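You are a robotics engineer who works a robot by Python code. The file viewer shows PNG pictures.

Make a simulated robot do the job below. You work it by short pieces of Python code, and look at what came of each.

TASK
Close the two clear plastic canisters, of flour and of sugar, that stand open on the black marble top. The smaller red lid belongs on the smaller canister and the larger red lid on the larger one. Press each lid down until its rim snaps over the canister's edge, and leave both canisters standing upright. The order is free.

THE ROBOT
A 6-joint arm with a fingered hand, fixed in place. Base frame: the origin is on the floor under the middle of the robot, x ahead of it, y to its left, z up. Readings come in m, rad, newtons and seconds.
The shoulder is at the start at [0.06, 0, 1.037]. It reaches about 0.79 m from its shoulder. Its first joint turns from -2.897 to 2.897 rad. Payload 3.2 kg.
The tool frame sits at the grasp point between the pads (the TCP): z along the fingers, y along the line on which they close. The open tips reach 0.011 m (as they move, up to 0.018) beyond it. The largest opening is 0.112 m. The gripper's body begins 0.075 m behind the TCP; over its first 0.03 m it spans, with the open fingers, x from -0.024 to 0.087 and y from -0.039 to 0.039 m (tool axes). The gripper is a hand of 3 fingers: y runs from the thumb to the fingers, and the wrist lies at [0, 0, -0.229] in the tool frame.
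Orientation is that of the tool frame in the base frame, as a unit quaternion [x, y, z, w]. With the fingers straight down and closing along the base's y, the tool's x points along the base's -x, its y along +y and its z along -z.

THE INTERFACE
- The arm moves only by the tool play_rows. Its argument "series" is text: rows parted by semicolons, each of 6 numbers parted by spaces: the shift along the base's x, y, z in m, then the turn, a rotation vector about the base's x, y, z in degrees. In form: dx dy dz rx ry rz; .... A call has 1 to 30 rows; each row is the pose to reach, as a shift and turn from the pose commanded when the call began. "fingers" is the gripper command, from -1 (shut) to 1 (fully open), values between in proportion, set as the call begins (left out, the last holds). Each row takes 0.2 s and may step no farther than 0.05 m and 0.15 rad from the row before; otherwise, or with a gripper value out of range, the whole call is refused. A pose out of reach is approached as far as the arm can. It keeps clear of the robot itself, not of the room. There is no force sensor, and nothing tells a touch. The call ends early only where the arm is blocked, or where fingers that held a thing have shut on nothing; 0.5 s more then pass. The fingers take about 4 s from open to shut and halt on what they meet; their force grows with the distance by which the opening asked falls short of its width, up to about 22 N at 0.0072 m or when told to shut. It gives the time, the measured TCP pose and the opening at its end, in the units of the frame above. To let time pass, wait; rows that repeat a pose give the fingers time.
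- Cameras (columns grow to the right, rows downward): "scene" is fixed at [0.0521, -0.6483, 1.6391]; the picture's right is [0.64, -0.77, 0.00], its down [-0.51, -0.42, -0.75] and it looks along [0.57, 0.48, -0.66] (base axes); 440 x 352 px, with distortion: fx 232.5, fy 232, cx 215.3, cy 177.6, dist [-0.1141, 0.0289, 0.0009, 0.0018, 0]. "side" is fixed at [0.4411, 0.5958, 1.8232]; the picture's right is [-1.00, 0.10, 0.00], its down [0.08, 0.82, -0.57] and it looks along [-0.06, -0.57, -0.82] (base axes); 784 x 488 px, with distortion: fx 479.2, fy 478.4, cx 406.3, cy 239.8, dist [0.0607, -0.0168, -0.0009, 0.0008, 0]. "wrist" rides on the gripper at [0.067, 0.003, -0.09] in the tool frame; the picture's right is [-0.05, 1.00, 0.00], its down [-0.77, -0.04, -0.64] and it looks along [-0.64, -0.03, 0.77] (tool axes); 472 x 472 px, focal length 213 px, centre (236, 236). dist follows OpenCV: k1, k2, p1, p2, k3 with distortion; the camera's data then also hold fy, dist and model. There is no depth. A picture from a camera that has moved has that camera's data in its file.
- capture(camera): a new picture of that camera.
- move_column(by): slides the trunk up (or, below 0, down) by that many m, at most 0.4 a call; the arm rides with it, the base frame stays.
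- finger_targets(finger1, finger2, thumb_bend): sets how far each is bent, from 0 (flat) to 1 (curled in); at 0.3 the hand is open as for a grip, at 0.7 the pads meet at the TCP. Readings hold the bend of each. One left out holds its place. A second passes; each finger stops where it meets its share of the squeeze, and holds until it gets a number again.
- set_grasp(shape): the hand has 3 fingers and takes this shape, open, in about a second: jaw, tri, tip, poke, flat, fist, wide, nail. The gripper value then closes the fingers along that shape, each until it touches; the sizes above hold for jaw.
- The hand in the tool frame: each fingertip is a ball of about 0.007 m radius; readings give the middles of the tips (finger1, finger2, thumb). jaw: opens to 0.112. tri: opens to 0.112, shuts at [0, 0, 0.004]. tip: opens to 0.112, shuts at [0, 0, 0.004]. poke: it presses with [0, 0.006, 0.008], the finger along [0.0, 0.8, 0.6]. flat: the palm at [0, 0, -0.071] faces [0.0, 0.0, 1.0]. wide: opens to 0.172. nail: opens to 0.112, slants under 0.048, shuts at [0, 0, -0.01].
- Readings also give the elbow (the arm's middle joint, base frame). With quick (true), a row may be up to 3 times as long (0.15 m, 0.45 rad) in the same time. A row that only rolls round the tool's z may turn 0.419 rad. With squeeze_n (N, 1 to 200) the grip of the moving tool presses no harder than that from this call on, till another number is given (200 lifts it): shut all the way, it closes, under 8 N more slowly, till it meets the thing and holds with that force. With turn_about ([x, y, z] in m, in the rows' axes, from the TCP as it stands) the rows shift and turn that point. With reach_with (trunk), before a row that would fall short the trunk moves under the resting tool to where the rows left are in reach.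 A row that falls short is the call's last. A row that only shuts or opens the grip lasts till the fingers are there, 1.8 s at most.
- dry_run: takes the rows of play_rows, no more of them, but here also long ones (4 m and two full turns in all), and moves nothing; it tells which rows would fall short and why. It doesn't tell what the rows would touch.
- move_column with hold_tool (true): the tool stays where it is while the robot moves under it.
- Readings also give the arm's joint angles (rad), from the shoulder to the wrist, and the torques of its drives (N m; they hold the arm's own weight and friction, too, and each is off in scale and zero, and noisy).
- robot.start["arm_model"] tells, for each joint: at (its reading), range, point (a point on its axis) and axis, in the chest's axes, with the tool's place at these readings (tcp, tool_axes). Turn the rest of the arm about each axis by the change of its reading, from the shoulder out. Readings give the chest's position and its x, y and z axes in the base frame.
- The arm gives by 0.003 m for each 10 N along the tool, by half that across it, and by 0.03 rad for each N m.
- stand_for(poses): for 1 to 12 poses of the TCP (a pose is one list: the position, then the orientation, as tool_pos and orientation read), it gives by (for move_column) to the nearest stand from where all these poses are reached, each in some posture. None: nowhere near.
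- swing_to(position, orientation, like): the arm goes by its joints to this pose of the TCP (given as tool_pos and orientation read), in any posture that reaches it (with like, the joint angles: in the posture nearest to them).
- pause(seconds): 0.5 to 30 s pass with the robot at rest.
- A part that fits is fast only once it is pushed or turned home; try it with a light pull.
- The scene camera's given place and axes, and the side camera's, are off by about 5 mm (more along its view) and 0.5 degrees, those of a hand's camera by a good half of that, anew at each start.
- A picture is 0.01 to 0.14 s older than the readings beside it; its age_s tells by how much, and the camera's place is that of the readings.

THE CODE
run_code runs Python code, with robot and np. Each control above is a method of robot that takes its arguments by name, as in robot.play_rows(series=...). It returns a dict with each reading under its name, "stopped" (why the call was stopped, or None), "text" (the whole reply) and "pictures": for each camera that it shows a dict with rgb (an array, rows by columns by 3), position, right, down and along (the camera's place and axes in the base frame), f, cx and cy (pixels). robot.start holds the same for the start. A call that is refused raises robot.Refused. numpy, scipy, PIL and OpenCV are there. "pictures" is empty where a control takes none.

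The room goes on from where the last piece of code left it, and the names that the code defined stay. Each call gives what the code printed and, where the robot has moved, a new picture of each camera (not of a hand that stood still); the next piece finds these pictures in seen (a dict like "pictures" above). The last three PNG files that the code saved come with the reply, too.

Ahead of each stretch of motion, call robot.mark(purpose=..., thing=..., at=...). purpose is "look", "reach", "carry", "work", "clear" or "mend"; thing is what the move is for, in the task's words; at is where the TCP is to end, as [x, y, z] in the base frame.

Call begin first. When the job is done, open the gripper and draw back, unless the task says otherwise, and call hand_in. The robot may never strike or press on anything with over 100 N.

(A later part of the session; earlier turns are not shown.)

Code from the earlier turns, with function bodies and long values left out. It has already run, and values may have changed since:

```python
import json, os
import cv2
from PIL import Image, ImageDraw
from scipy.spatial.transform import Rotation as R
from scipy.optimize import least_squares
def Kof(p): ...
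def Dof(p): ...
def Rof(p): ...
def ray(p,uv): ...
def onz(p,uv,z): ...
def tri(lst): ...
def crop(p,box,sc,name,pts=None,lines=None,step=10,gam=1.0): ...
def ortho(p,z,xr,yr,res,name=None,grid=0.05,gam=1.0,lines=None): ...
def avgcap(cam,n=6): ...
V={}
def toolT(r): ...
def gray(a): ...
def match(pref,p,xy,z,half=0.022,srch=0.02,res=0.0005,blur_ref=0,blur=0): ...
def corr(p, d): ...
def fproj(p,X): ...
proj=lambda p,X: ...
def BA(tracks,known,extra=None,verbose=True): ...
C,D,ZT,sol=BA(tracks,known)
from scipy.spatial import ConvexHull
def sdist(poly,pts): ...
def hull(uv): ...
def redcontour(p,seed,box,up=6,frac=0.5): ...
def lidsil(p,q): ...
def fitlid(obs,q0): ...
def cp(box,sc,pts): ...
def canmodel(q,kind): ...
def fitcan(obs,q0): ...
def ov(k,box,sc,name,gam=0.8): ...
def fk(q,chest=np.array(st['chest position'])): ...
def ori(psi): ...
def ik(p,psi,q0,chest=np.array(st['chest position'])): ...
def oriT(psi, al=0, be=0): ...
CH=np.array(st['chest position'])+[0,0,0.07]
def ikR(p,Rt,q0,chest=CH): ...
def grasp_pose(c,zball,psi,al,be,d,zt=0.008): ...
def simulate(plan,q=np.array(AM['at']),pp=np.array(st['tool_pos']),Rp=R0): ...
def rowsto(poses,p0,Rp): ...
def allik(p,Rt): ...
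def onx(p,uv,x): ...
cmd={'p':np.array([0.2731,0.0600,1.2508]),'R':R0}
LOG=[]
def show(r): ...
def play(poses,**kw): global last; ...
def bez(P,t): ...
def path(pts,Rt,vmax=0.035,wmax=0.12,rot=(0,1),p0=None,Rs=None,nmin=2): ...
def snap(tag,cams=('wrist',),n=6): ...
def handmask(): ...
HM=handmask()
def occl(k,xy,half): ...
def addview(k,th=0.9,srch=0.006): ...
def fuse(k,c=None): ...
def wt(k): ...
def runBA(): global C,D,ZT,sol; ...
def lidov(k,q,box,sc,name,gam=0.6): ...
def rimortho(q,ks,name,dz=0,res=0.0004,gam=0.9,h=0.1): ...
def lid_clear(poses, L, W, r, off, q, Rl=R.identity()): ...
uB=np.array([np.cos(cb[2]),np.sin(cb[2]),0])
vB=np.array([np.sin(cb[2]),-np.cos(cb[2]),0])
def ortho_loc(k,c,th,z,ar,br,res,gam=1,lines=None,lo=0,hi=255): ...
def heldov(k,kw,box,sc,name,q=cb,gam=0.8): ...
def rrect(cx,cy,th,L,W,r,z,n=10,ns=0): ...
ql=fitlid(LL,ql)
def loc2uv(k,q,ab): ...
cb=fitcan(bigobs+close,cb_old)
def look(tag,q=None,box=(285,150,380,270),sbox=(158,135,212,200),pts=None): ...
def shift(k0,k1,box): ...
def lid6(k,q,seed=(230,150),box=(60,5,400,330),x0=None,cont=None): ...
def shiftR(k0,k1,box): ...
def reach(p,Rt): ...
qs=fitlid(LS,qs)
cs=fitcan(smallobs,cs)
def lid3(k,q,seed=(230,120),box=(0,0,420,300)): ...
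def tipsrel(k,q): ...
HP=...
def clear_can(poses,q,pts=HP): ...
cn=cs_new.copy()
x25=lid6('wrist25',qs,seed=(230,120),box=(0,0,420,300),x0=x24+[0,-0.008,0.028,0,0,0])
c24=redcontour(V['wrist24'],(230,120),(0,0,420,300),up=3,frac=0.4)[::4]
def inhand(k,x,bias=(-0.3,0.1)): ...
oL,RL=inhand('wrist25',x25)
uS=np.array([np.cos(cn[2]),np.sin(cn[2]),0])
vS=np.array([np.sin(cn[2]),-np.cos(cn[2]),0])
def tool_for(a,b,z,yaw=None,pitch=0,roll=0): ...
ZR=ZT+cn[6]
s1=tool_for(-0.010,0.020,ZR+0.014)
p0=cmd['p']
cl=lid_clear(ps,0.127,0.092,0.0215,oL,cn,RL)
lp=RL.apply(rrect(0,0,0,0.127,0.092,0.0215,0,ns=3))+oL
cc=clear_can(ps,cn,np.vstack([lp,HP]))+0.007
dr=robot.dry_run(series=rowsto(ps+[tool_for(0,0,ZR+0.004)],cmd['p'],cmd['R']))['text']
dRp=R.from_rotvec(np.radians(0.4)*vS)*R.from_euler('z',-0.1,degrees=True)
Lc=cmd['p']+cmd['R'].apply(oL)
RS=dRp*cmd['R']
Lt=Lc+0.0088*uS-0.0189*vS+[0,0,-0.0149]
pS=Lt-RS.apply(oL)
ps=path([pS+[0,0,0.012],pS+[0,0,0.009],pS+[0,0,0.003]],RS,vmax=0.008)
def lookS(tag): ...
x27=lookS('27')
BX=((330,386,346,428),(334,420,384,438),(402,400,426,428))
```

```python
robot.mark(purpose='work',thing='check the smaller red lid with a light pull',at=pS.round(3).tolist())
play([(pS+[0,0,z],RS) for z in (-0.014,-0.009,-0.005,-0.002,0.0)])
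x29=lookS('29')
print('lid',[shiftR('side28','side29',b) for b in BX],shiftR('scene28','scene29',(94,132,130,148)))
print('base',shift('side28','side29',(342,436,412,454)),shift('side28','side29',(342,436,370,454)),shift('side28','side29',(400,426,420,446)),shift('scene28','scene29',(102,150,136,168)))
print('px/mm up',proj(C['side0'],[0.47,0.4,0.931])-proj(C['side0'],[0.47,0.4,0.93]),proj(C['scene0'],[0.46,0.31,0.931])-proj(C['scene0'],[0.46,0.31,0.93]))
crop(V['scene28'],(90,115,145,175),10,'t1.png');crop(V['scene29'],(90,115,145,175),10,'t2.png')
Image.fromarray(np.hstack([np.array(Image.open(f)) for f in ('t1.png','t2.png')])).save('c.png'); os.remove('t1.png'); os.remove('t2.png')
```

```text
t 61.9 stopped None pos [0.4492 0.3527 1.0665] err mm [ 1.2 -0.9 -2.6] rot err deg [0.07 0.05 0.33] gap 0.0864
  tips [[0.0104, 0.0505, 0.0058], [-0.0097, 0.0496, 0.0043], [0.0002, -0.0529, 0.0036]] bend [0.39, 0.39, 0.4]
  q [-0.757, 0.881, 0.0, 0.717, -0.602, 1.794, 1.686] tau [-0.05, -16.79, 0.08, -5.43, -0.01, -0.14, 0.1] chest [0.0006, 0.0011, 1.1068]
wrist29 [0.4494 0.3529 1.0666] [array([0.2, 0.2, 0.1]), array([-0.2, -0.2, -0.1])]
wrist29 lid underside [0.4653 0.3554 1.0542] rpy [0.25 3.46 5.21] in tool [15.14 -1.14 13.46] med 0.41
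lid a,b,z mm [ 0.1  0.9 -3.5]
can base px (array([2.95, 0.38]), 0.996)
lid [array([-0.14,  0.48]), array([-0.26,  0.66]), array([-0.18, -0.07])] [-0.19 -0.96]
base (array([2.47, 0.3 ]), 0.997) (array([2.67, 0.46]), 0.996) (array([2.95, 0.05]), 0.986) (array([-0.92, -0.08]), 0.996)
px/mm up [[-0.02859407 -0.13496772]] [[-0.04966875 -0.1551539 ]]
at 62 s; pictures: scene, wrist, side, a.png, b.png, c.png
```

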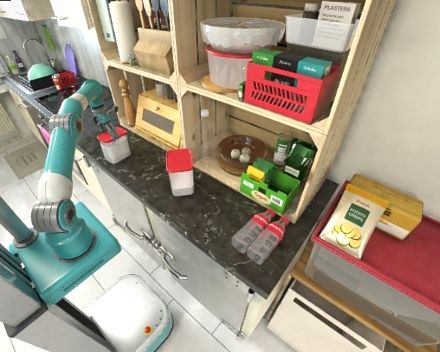

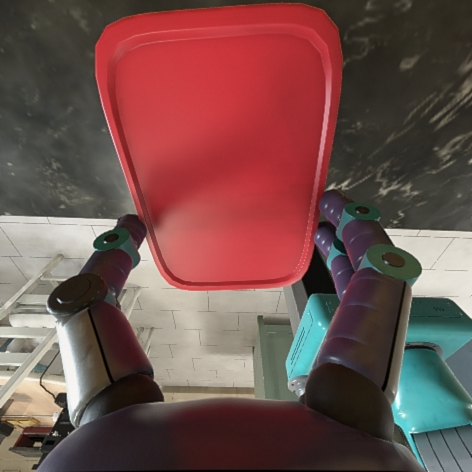

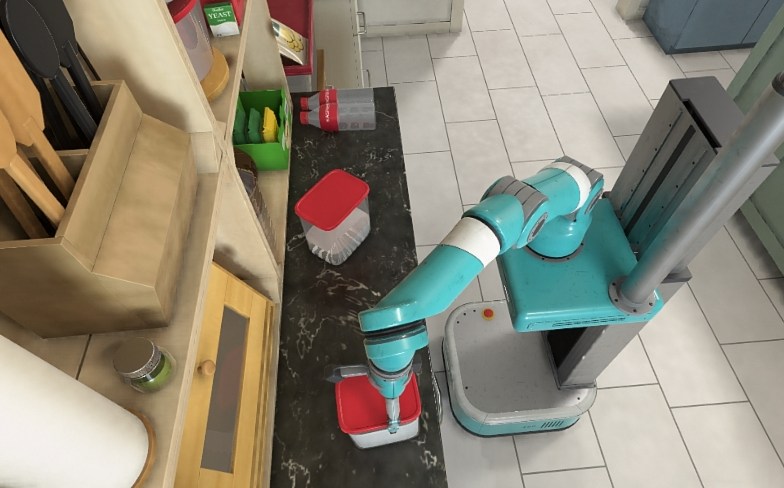

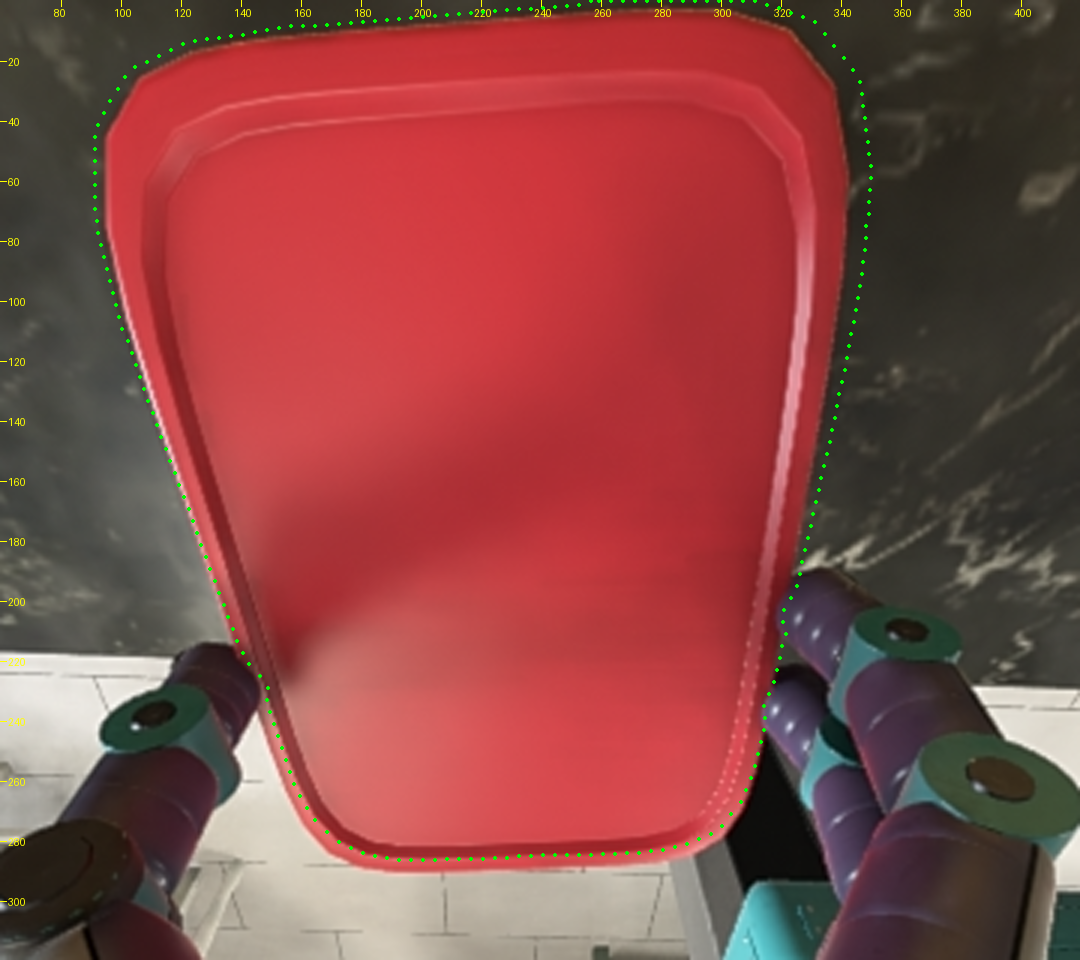

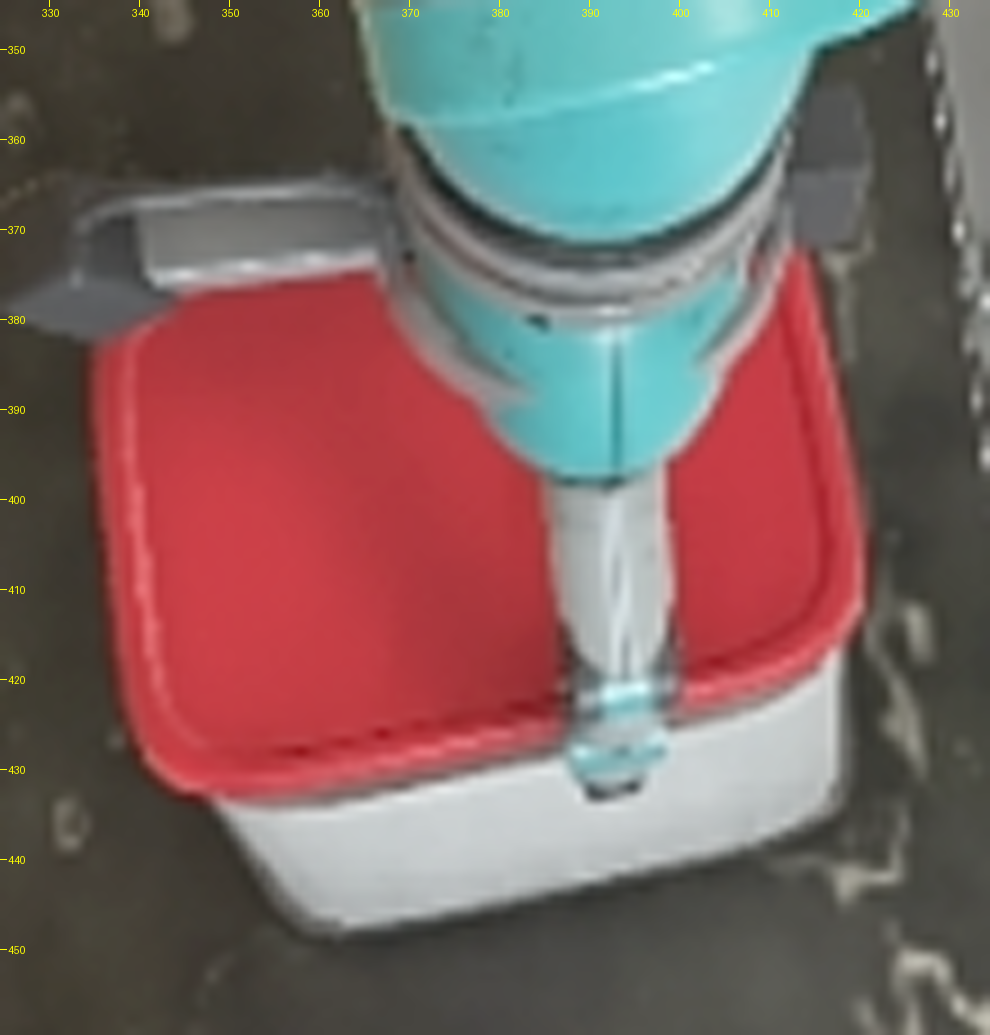

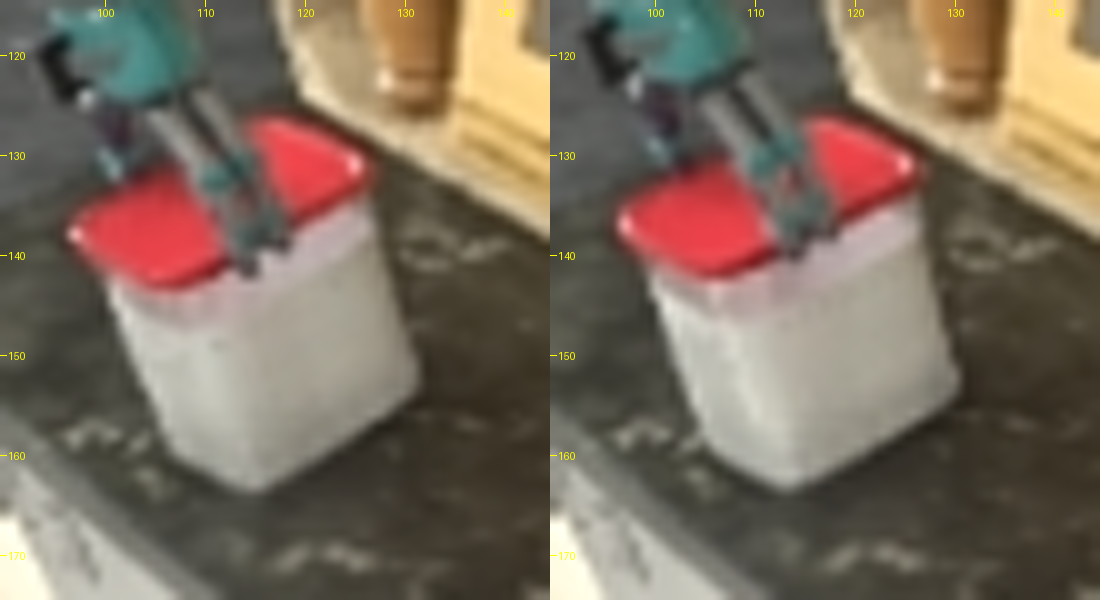

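```python
rot=lambda d:R.from_rotvec(np.radians(d)*vS)*RS
pE=pS+0.004*uS+[0,0,-0.0075]
robot.mark(purpose='carry',thing='the closed smaller canister back down',at=pE.round(3).tolist())
play([(pS+0.0003*uS+[0,0,0.0005],rot(1.0)),(pS+0.0015*uS+[0,0,0.0005],rot(2.3)),(pS+0.003*uS,rot(3.2)),(pS+0.004*uS+[0,0,-0.002],rot(3.4)),(pS+0.004*uS+[0,0,-0.005],rot(3.0)),(pE,rot(2.0))])
x30=lookS('30')
```

```text
t 63.3 stopped None pos [0.4514 0.3553 1.0624] err mm [-0.5  1.3  0.8] rot err deg [-0.23 -0.14 -0.03] gap 0.0864
  tips [[0.0104, 0.0505, 0.0058], [-0.0097, 0.0496, 0.0043], [0.0002, -0.0529, 0.0036]] bend [0.39, 0.39, 0.4]
  q [-0.764, 0.862, 0.0, 0.775, -0.59, 1.707, 1.742] tau [1.43, -12.88, 0.11, -3.33, -0.5, -0.16, 0.11] chest [0.0002, 0.0011, 1.107]
wrist30 [0.4521 0.3553 1.0625] [array([ 0.7, -0. ,  0.1]), array([-0.7,  0. , -0.1])]
wrist30 lid underside [0.4684 0.3579 1.0516] rpy [-0.43  0.66  4.89] in tool [15.14 -1.32 12.62] med 0.43
lid a,b,z mm [ 3.4 -1.2 -6.2]
can base px (array([-1.79,  1.77]), 0.998)
at 63 s; pictures: scene, wrist, side, a.png, b.png
```

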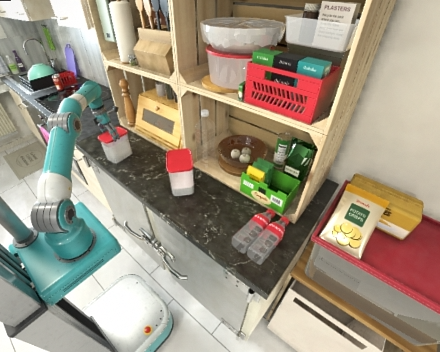

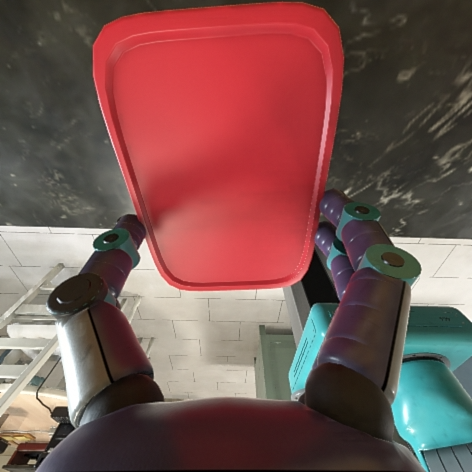

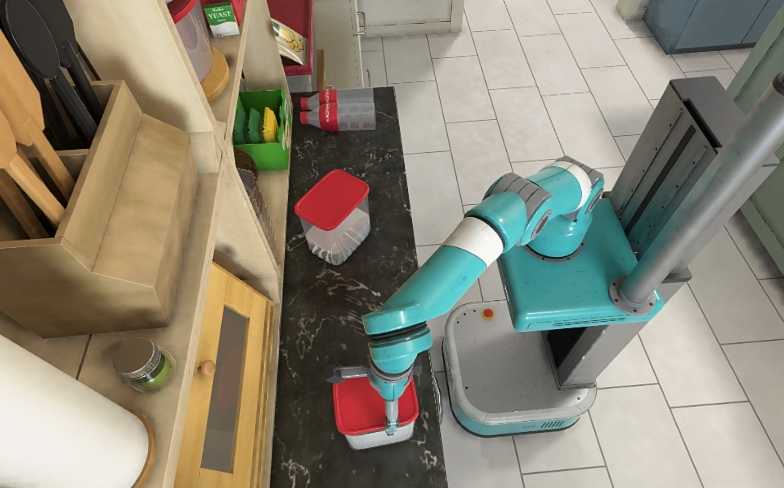

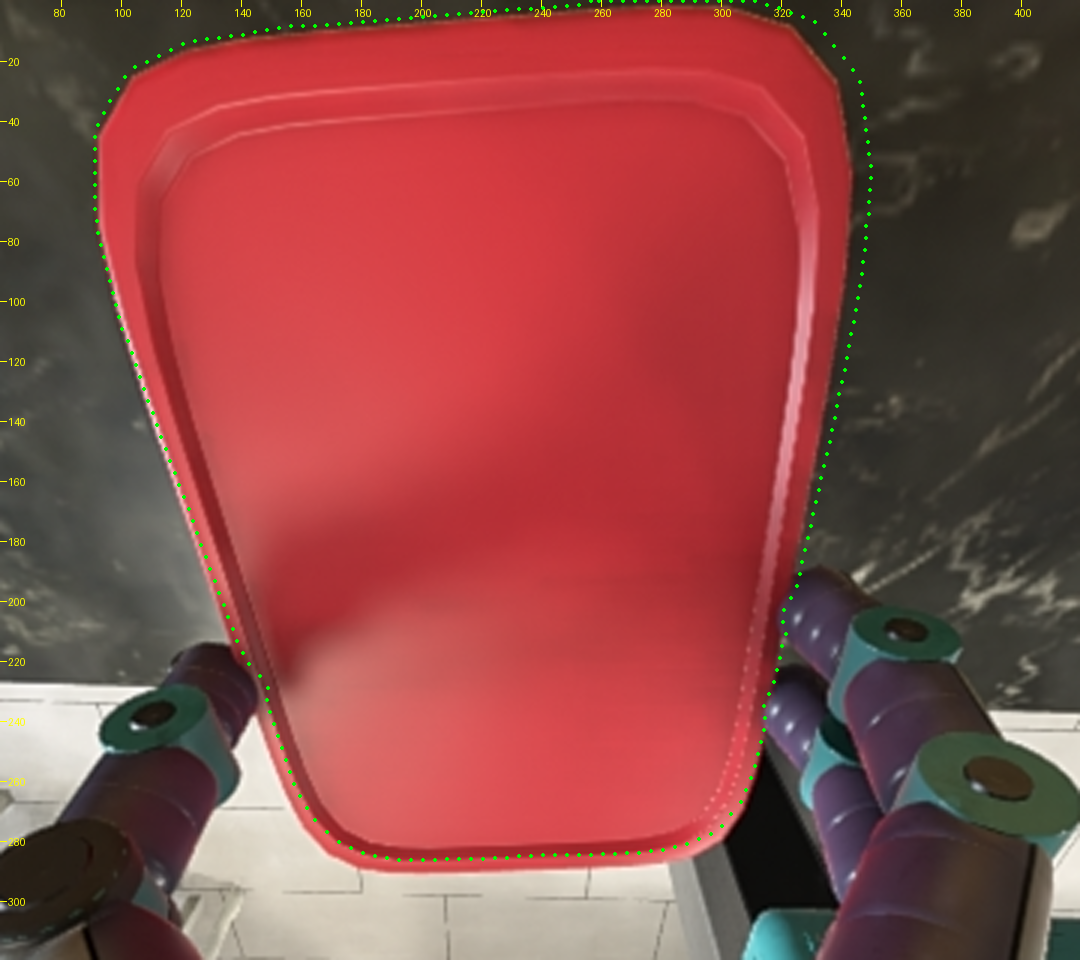

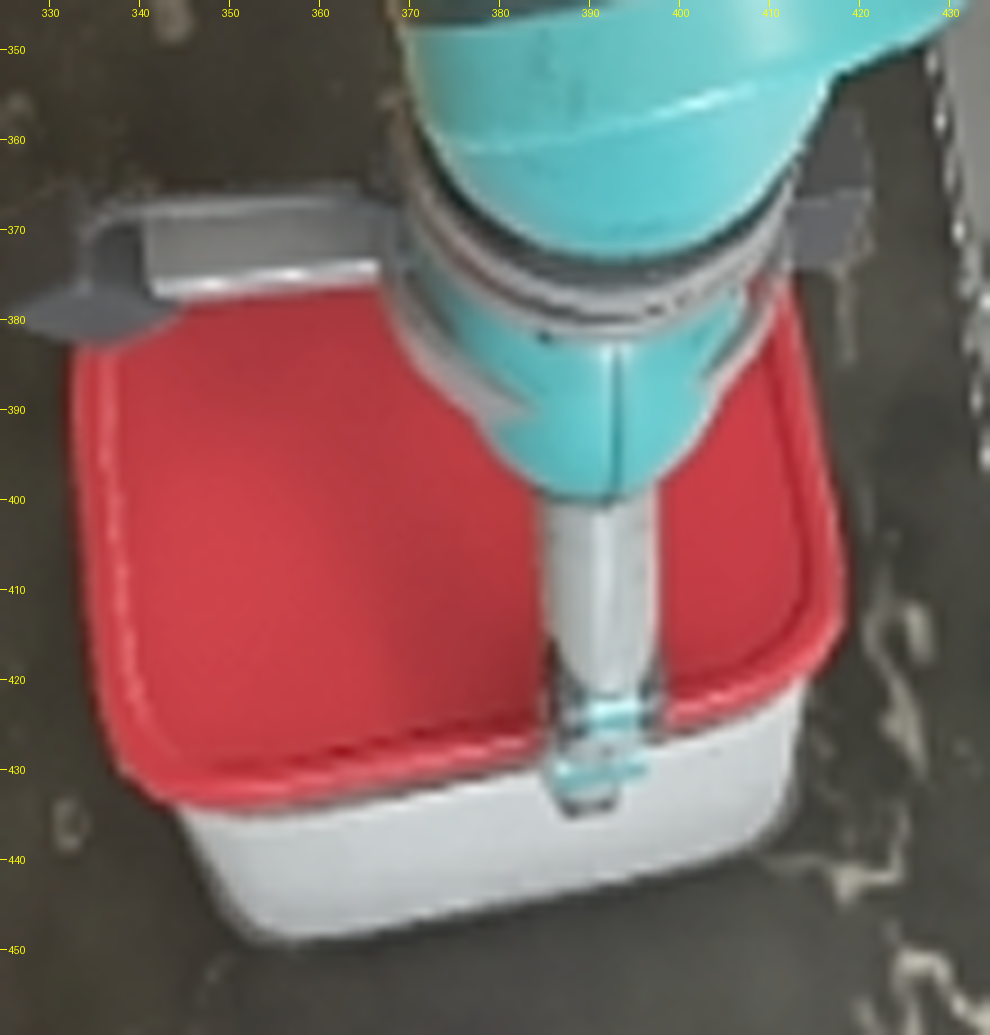

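```python
p0=cmd['p'].copy(); Rn=cmd['R']; end=np.array([0.33,0.31,1.16])
up=[(p0-a*uS+[0,0,z],Rn) for a,z in ((0.003,0.008),(0.011,0.02),(0.024,0.034))]
ps=path([p0-0.055*uS+[0,0,0.07],end],Rn,vmax=0.028,p0=up[-1][0])
print(np.round([reach(*x) for x in up+ps],3))
dr=robot.dry_run(series=rowsto(up+ps,cmd['p'],cmd['R']))['text']; print(dr)
if dr.startswith('every'):
    robot.mark(purpose='clear',thing='the smaller red lid',at=end.tolist())
    play([(p0,Rn)],fingers=1)
    x31=lookS('31')
    if last['finger_gap']>0.108:
        play(up+ps)
        snap('32',('wrist','side','scene'))
        crop(V['side32'],(275,150,445,465),4,'a.png',gam=0.8,step=20)
        crop(V['scene32'],(85,110,210,205),9,'b.png')
        d=[np.clip(np.abs(V[c+'32']['rgbf']-V[c+'0']['rgbf']).max(2)*3,0,255).astype(np.uint8) for c in ('side','scene')]
        Image.fromarray(np.hstack([d[0],np.pad(d[1],((0,488-352),(0,0)))])).save('c.png')
        print('large lid vs pressed state px',[shiftR('side10','side32',b) for b in ((315,218,340,236),(360,174,375,200),(289,196,304,220))],'base',shift('side10','side32',(325,250,365,270)))
```

```text
[0.542 0.541 0.537 0.535 0.53  0.521 0.51  0.499 0.489 0.485]
every row is in reach
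fingertips at the last pose, as now bent (base frame): [[0.345, 0.261, 1.156], [0.325, 0.259, 1.154], [0.326, 0.363, 1.157]]
t 64.7 stopped None pos [0.4521 0.3533 1.0615] err mm [ 0.2 -0.7 -0.1] rot err deg [-0.11 -0.13 -0.14] gap 0.112
  tips [[0.01, 0.0631, 0.0055], [-0.0105, 0.0617, 0.0053], [-0.0004, -0.064, 0.0044]] bend [0.29, 0.3, 0.25]
  q [-0.763, 0.862, 0.0, 0.778, -0.586, 1.702, 1.744] tau [-0.37, -13.24, 0.04, -4.05, -0.09, -0.05, 0.07] chest [0.0002, 0.0007, 1.1069]
wrist31 [0.4528 0.3539 1.0626] [array([0.7, 0.6, 1.1]), array([-0.7, -0.6, -1.1])]
wrist31 lid underside [0.4684 0.3577 1.0524] rpy [-0.18  0.72  4.86] in tool [14.69 -2.53 11.81] med 0.44
lid a,b,z mm [ 3.4 -1.1 -5.4]
can base px (array([-1.91,  1.67]), 0.981)
t 67.1 stopped None pos [0.3308 0.3106 1.1608] err mm [0.8 0.6 0.8] rot err deg [-0.11 -0.25 -0.03] gap 0.112
  tips [[0.01, 0.0631, 0.0055], [-0.0105, 0.0617, 0.0053], [-0.0002, -0.0632, 0.0026]] bend [0.29, 0.3, 0.3]
  q [-0.895, 0.34, 0.0, 1.309, -0.599, 1.703, 1.878] tau [-0.21, -8.8, 0.02, -4.17, -0.14, -0.05, 0.04] chest [0.0002, 0.0007, 1.1069]
large lid vs pressed state px [array([ 0.05, -0.39]), array([-0.04, -0.33]), array([-0.02, -0.74])] base (array([-0.  , -0.26]), 0.984)
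at 67 s; pictures: scene, wrist, side, a.png, b.png, c.png
```

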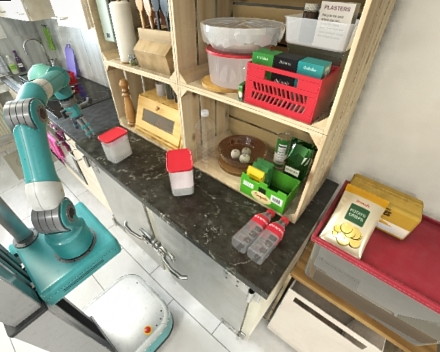

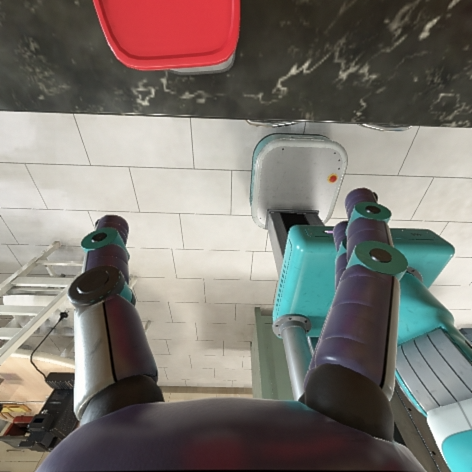

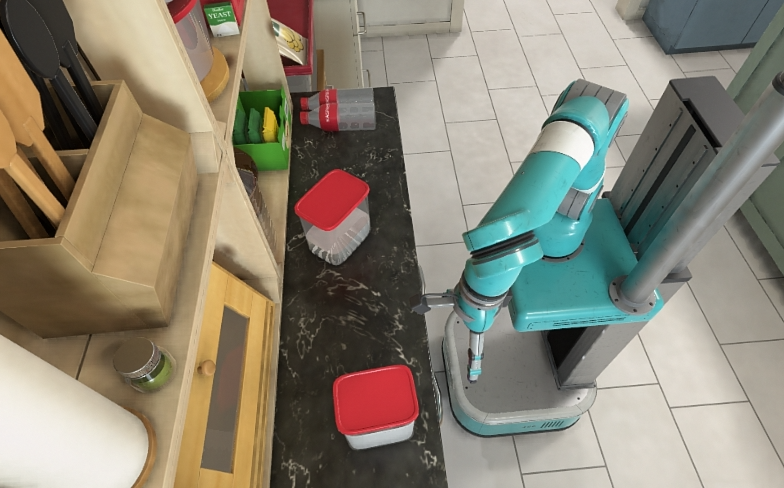

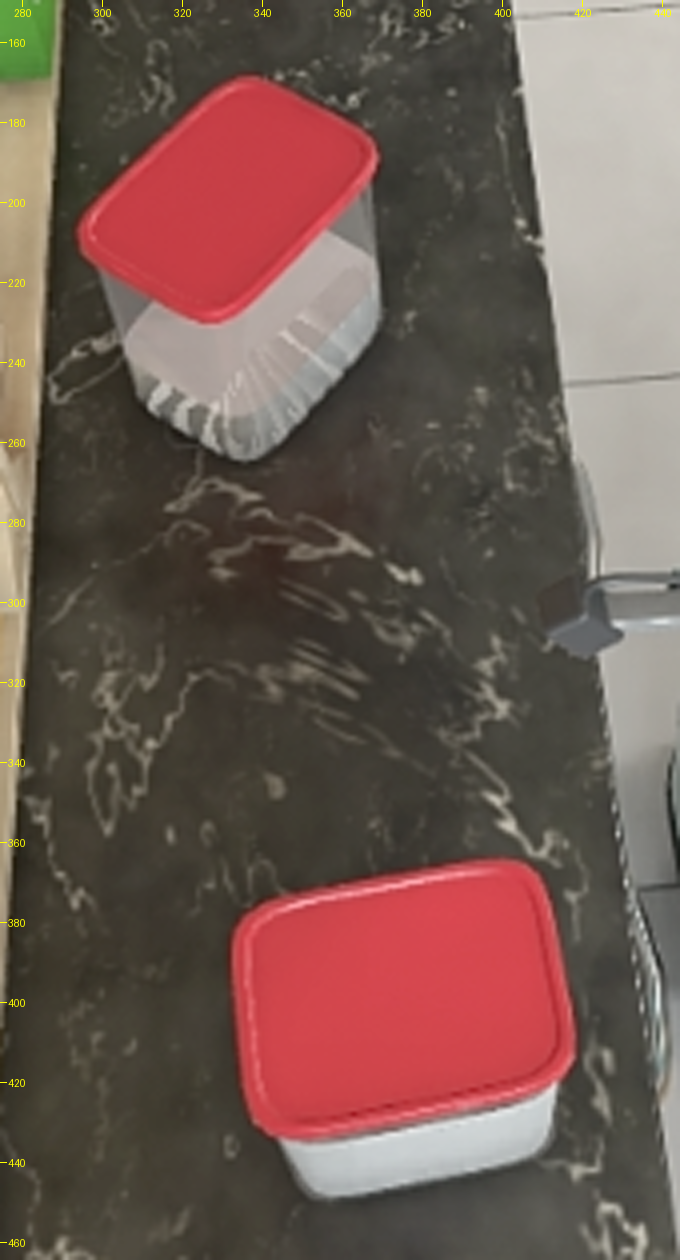

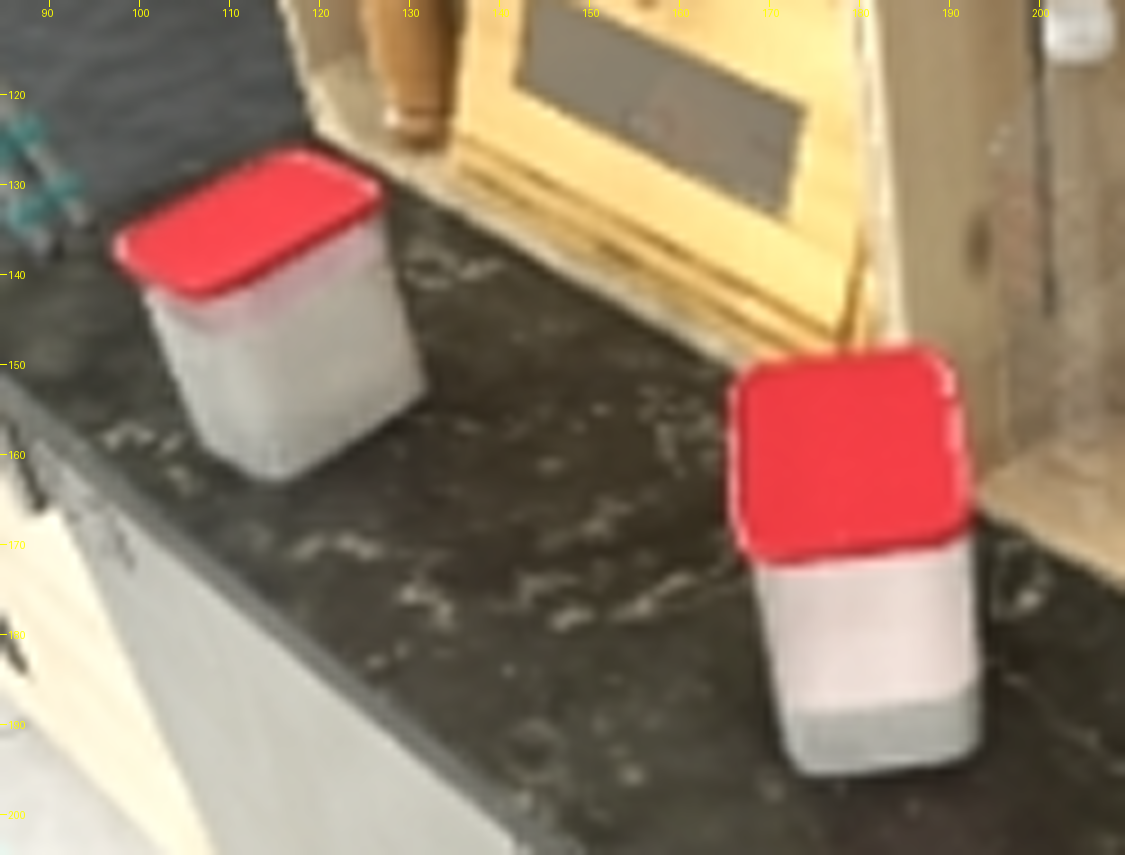

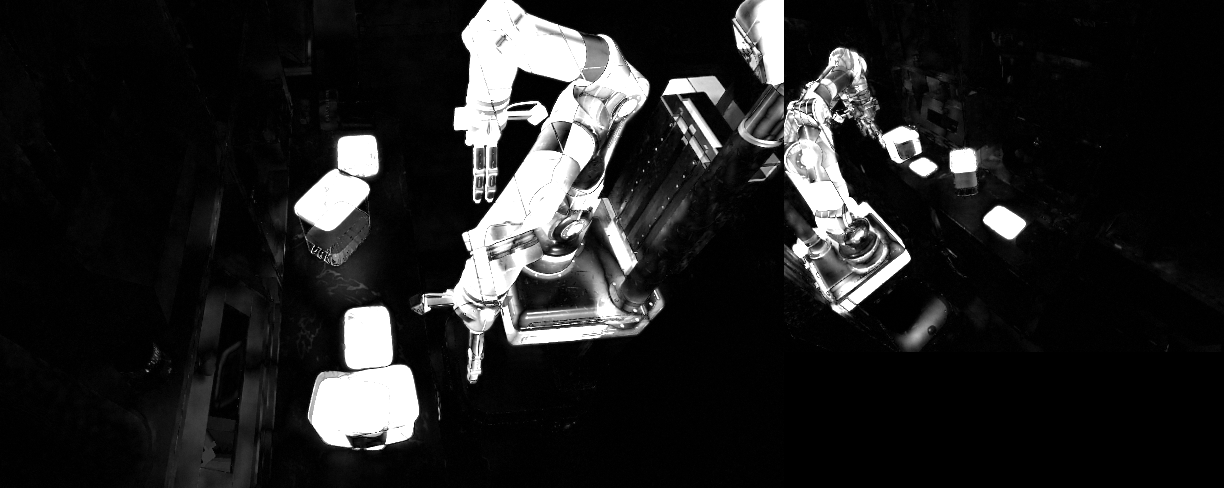

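```python
def edge_offsets(k,uv,nrm,fn,half=2.5):
    a=fn(V[k]['rgbf'].astype(np.float32)); t=np.linspace(-half,half,51)
    P=(uv[:,None]+t[None,:,None]*nrm[:,None]).astype(np.float32)
    s=cv2.remap(a,P[...,0],P[...,1],cv2.INTER_LANCZOS4)
    from scipy.ndimage import gaussian_filter1d
    g=np.maximum(-gaussian_filter1d(s,3,axis=1,order=1),0); m=g.max(1,keepdims=True); w=np.maximum(g-0.5*m,0)
    return (w*t).sum(1)/(w.sum(1)+1e-9),m[:,0]
def outline(cam,X):
    uv=proj(C[cam],X); i=ConvexHull(uv).vertices; XX=np.vstack([np.linspace(X[a],X[b],max(2,int(np.linalg.norm(uv[a]-uv[b])*1.5)),endpoint=False) for a,b in zip(i,np.roll(i,-1))])
    u=proj(C[cam],XX); tg=np.roll(u,-1,0)-np.roll(u,1,0); n=np.c_[tg[:,1],-tg[:,0]]; n/=np.linalg.norm(n,axis=1)[:,None]
    n*=np.sign(((u-u.mean(0))*n).sum(1))[:,None]; return XX,u,n
def motion(X,fn,t0,t1,sel):
    A=[];b=[];c=X.mean(0)
    for cam in ('side','scene'):
        XX,u,n=outline(cam+'0',X); o0,m0=edge_offsets(cam+t0,u,n,fn); o1,m1=edge_offsets(cam+t1,u,n,fn)
        ok=sel(XX)&(m0>1.2)&(m1>1.2)
        J=[((proj(C[cam+'0'],XX+d)-u)*n).sum(1) for d in (np.array([.001,0,0]),np.array([0,.001,0]),np.array([0,0,.001]),np.cross([0,0,np.radians(1)],XX-c))]
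        A.append(np.array(J).T[ok]); b.append((o1-o0)[ok])
    A=np.vstack(A);b=np.concatenate(b); s=least_squares(lambda x:A@x-b,np.zeros(4),loss='cauchy',f_scale=0.08); return np.round(s.x,2)
Xl=np.vstack([rrect(0.5306,-0.0547,np.radians(50.1),*ql[3:6],z) for z in (1.0626,1.0712)])
Xc=np.vstack([rrect(cb[0],cb[1],cb[2],cb[3]*s,cb[4]*s,cb[5],ZT+z) for s,z in ((0.945,0.003),(0.965,0.07))])
red=lambda a:a[...,0]-a[...,1]; lum=lambda a:a.mean(2)
sl_=lambda X:(np.abs((X-[0.5306,-0.0547,0])@uB)>0.03)&~(((X-[0.5306,-0.0547,0])@vB>0.015)&((X-[0.5306,-0.0547,0])@uB<0))
sc_=lambda X:X[:,2]<ZT+0.065
print('large: shift from the resting (unsnapped) state, mm x y z, deg')
for t in ('8','9','10','11','22','32'):
    a,b=motion(Xl,red,'7',t,sl_),motion(Xc,lum,'7',t,sc_); print(t,'lid',a,'can',b,'rel',np.round(a-b,2))
Xl=np.vstack([rrect(0.467,0.3567,np.radians(5),*qs[3:6],z) for z in (1.053,1.063)])
Xc=np.vstack([rrect(0.467,0.357,cn[2],cn[3]*s,cn[4]*s,cn[5],ZT+z) for s,z in ((0.95,0.003),(0.97,0.07))])
sl_=lambda X:(np.abs((X-[0.451,0.355,0])@uS)>0.025)
print('small')
for t in ('28','30','31','32'):
    a,b=motion(Xl,red,'27',t,sl_),motion(Xc,lum,'27',t,sc_); print(t,'lid',a,'can',b,'rel',np.round(a-b,2))
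```

```text
large: shift from the resting (unsnapped) state, mm x y z, deg
8 lid [ 0.06  0.03 -0.19  0.02] can [-0.01 -0.01  0.   -0.  ] rel [ 0.07  0.04 -0.19  0.02]
9 lid [ 0.49  0.22 -1.28  0.21] can [-0.16 -0.04  0.01 -0.15] rel [ 0.65  0.26 -1.29  0.36]
10 lid [ 0.5   0.08 -1.41  0.17] can [-0.16 -0.05  0.03 -0.16] rel [ 0.66  0.13 -1.44  0.33]
11 lid [ 0.58 -0.09  2.04  0.03] can [ 0.34  0.27  3.75 -0.12] rel [ 0.24 -0.36 -1.71  0.15]
22 lid [ 0.49 -1.26 -1.46 -0.1 ] can [ 0.04 -1.31  0.19 -0.75] rel [ 0.45  0.05 -1.65  0.65]
32 lid [ 0.44 -0.97 -1.28  0.04] can [-0.28 -0.78 -0.03  0.08] rel [ 0.72 -0.19 -1.25 -0.04]
small
28 lid [-0.27 -0.53 -1.79 -0.  ] can [-0.51 -0.04 -0.05  0.06] rel [ 0.24 -0.49 -1.74 -0.06]
30 lid [ 2.39  1.6  -1.05  0.11] can [ 2.87  2.02 -0.08 -0.27] rel [-0.48 -0.42 -0.97  0.38]
31 lid [ 2.37  1.54 -1.25  0.15] can [ 2.9   1.97 -0.02 -0.26] rel [-0.53 -0.43 -1.23  0.41]
32 lid [ 2.48  1.79 -0.2   0.16] can [ 2.92  2.02  0.01 -0.31] rel [-0.44 -0.23 -0.21  0.47]
at 67 s; pictures: none, as the robot has not moved
```

```python
def g8(k):
    a=V[k]['rgbf'].astype(np.float32).mean(2); a=np.log(a+15); a=a-cv2.GaussianBlur(a,(0,0),6); return a
def bgmask(k):
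    a=V[k]['rgbf']; bad=((a[...,0]-a[...,1])>25)|((a[...,1]-a[...,0])>25)|(HM>0)
    return cv2.dilate(bad.astype(np.uint8),np.ones((25,25),np.uint8))==0
def register(k0,k1,Cref):
    A=g8(k0);B=g8(k1); m0=bgmask(k0);m1=bgmask(k1)
    pts=cv2.goodFeaturesToTrack(A,600,0.003,7,mask=m0.astype(np.uint8),blockSize=7)[:,0]
    X=onz(Cref,pts,ZT); top=(X[:,0]>0.375)&(X[:,0]<0.64)&(pts[:,1]<230); Xf=onz(Cref,pts,0)
    br=cv2.blur(V[k0]['rgbf'].mean(2),(21,21)); mn=cv2.erode(cv2.medianBlur(V[k0]['rgb'][...,1].copy(),5),np.ones((17,17),np.uint8))
    fl=(X[:,0]<0.335)&(mn[pts[:,1].astype(int),pts[:,0].astype(int)]>140)&(Xf[:,0]>-2.5)&(Xf[:,0]<0.3)
    X=np.where(top[:,None],X,Xf); cam=C[k1]
    for it in range(3):
        XX=[];UU=[]
        for u,x in zip(pts[top|fl],X[top|fl]):
            gx,gy=np.meshgrid(np.arange(-13,14),np.arange(-13,14)); G=np.c_[gx.ravel(),gy.ravel()]+u
            if G.min()<0 or G.max()>471: continue
            W=proj(cam,onz(Cref,G,x[2])).reshape(27,27,2).astype(np.float32)
            if W.min()<0 or W.max()>471 or not m1[int(W[13,13,1]),int(W[13,13,0])]: continue
            Pb=cv2.remap(B,W[...,0],W[...,1],cv2.INTER_CUBIC); Pa=A[int(u[1])-9:int(u[1])+10,int(u[0])-9:int(u[0])+10]
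            M=cv2.matchTemplate(Pb,Pa,cv2.TM_CCOEFF_NORMED); i,j=np.unravel_index(M.argmax(),M.shape)
            if M.max()<0.75 or i in(0,8) or j in(0,8): continue
            di=.5*(M[i-1,j]-M[i+1,j])/(M[i-1,j]-2*M[i,j]+M[i+1,j]); dj=.5*(M[i,j-1]-M[i,j+1])/(M[i,j-1]-2*M[i,j]+M[i,j+1])
            XX.append(x);UU.append(proj(cam,onz(Cref,u+[j+dj-4,i+di-4],x[2]))[0])
        XX=np.array(XX);UU=np.array(UU)
        s=least_squares(lambda d:(proj(corr(cam,d),XX)-UU).ravel(),np.zeros(6),loss='cauchy',f_scale=0.2,x_scale=1e-3); cam=corr(cam,s.x)
    print(k1,'marble',(XX[:,2]>0.5).sum(),'floor',(XX[:,2]<0.5).sum(),'med',np.round(np.median(np.abs(s.fun)),3),'dpos',np.round((cam['position']-C[k1]['position'])*1000,2))
    return cam
for t in ('28','29','30','31'): C['wrist'+t]=register('wrist27','wrist'+t,C['wrist27'])
def lidrel(k0,k1,x,q):
    X=x[:3]+R.from_euler('xyz',x[3:]).apply(rrect(0,0,0,*q[3:6],q[6],n=25,ns=60)); c=X.mean(0)
    def meas(k,Xk):
        u=proj(C[k],Xk); tg=np.roll(u,-1,0)-np.roll(u,1,0); n=np.c_[tg[:,1],-tg[:,0]]; n/=np.linalg.norm(n,axis=1)[:,None]; n*=np.sign(((u-u.mean(0))*n).sum(1))[:,None]
        o,m=edge_offsets(k,u,n,red,half=5); return u,n,o,(m>2)&(u[:,1]>5)&(cv2.dilate(HM,np.ones((31,31),np.uint8))[np.clip(u[:,1],0,471).astype(int),u[:,0].astype(int)]==0)
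    u0,n0,o0,k0ok=meas(k0,X); X=onz(C[k0],u0+n0*o0[:,None],c[2])
    T=lambda d:c+R.from_rotvec(np.radians(d[3])*uS-np.radians(d[4])*vS+[0,0,np.radians(d[5])]).apply(X-c)+d[:3]/1000
    d=np.zeros(6)
    for it in range(3):
        u=proj(C[k1],T(d)); o,m=edge_offsets(k1,u,n0,red,half=5); ok=k0ok&(m>2)&(u[:,1]>5); tgt=u+n0*o[:,None]
        s=least_squares(lambda d:((proj(C[k1],T(d))-tgt)*n0).sum(1)[ok],d,loss='soft_l1',f_scale=0.15); d=s.x
    print(k1,'dxyz mm',np.round(d[:3],2),'roll,pitch,yaw',np.round(d[3:],2),'med',round(np.median(np.abs(s.fun)),3))
for t in ('28','29','30','31'): lidrel('wrist27','wrist'+t,x27,qs)
print('canister in pull',motion(np.vstack([rrect(0.463,0.357,cn[2],cn[3]*s,cn[4]*s,cn[5],ZT+z) for s,z in ((0.95,0.003),(0.97,0.07))]),lum,'27','29',lambda X:X[:,2]<ZT+0.02))
ims=[]
for t in ('27','28','31','32'):
    crop(V['scene'+t],(90,118,135,155),12,'t.png'); ims.append(np.array(Image.open('t.png')))
os.remove('t.png'); Image.fromarray(np.vstack([np.hstack(ims[:2]),np.hstack(ims[2:])])).save('a.png')
crop(V['wrist32'],(80,0,260,95),7,'b.png')
```

```text
wrist28 marble 126 floor 17 med 0.028 dpos [ 0.27 -0.37  0.57]
wrist29 marble 134 floor 19 med 0.027 dpos [-0.56  0.83  0.96]
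wrist30 marble 126 floor 22 med 0.026 dpos [ 0.5  -0.5   0.94]
wrist31 marble 126 floor 21 med 0.026 dpos [ 0.43 -0.26  0.11]
wrist28 dxyz mm [-0.54 -0.51 -1.71] roll,pitch,yaw [-0.16  0.17  0.13] med 0.065
wrist29 dxyz mm [-0.11  0.7   1.08] roll,pitch,yaw [-0.08  3.27  0.17] med 0.084
wrist30 dxyz mm [ 3.59  1.9  -1.6 ] roll,pitch,yaw [-0.47  0.42 -0.13] med 0.105
wrist31 dxyz mm [ 3.61  1.87 -1.6 ] roll,pitch,yaw [-0.42  0.46 -0.13] med 0.078
canister in pull [-4.65  1.36  1.79  0.4 ]
at 67 s; pictures: a.png, b.png
```

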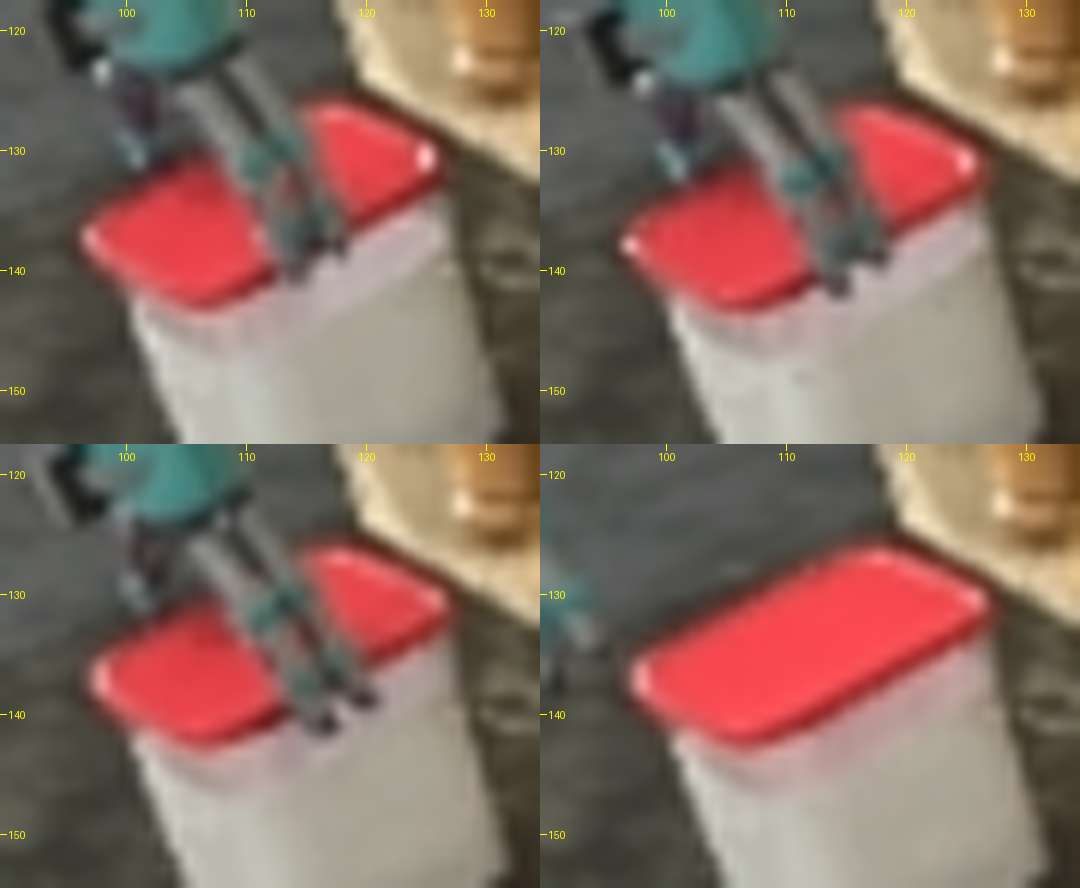

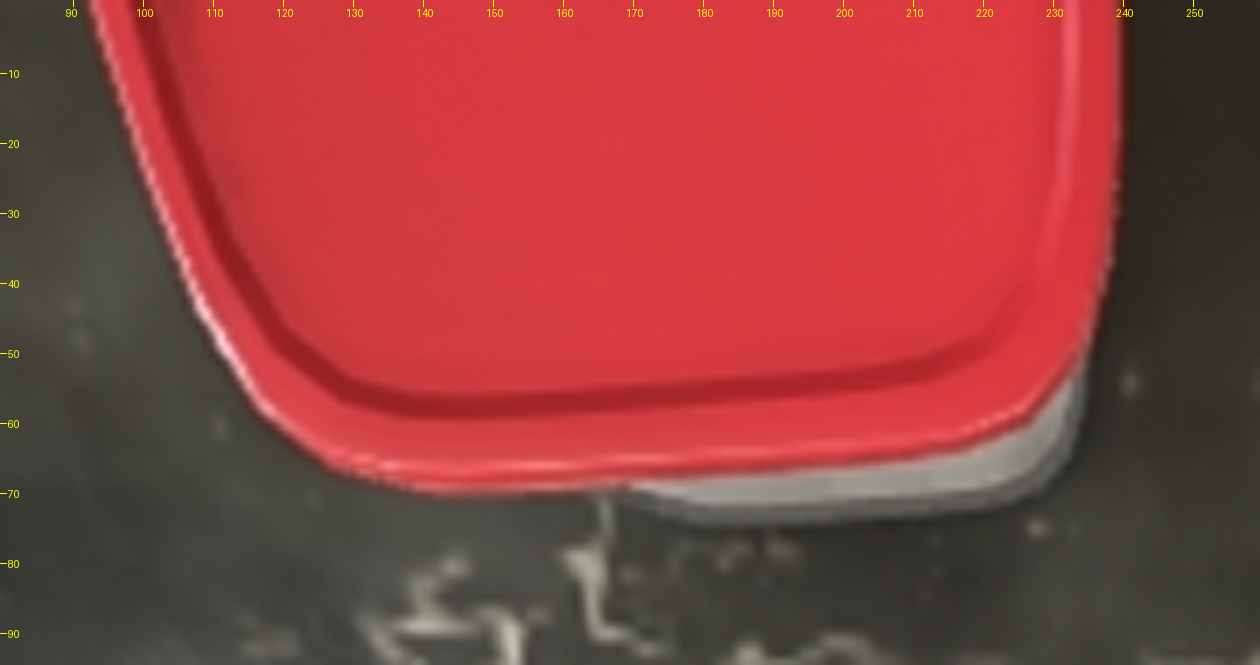

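```python
Xl=np.vstack([rrect(0.4684,0.3577,np.radians(4.9),*qs[3:6],z) for z in (1.0524,1.0628)])
for cam,sel in (('side',lambda X:(X[:,2]<1.053)&((X-[0.4684,0.3577,0])@vS<-0.043)&(np.abs((X-[0.451,0.355,0])@uS)>0.02)),('scene',lambda X:(X[:,2]<1.053)&(np.abs((X-[0.451,0.355,0])@uS)>0.03)&((X-[0.4684,0.3577,0])@vS>0))):
    XX,u,n=outline(cam+'0',Xl); ok=sel(XX); J=((proj(C[cam+'0'],XX+[0,0,.001])-u)*n).sum(1)[ok]
    o=[edge_offsets(cam+t,u,n,lambda a:-a[...,1])[0][ok] for t in ('31','32')]
    print(cam,ok.sum(),'rise of lower edge, mm',np.round(np.median((o[1]-o[0])/J),2))
print('smaller canister moved',np.hypot(0.4684-cs[0],0.3577-cs[1]),'turned',4.9-np.degrees(cs[2]))
```

```text
side 61 rise of lower edge, mm 0.02
scene 41 rise of lower edge, mm -0.15
smaller canister moved 0.039711188119851935 turned 17.302676307934547
at 67 s; pictures: none, as the robot has not moved
```

Request:
hand_in()

```text
Handed in.
```

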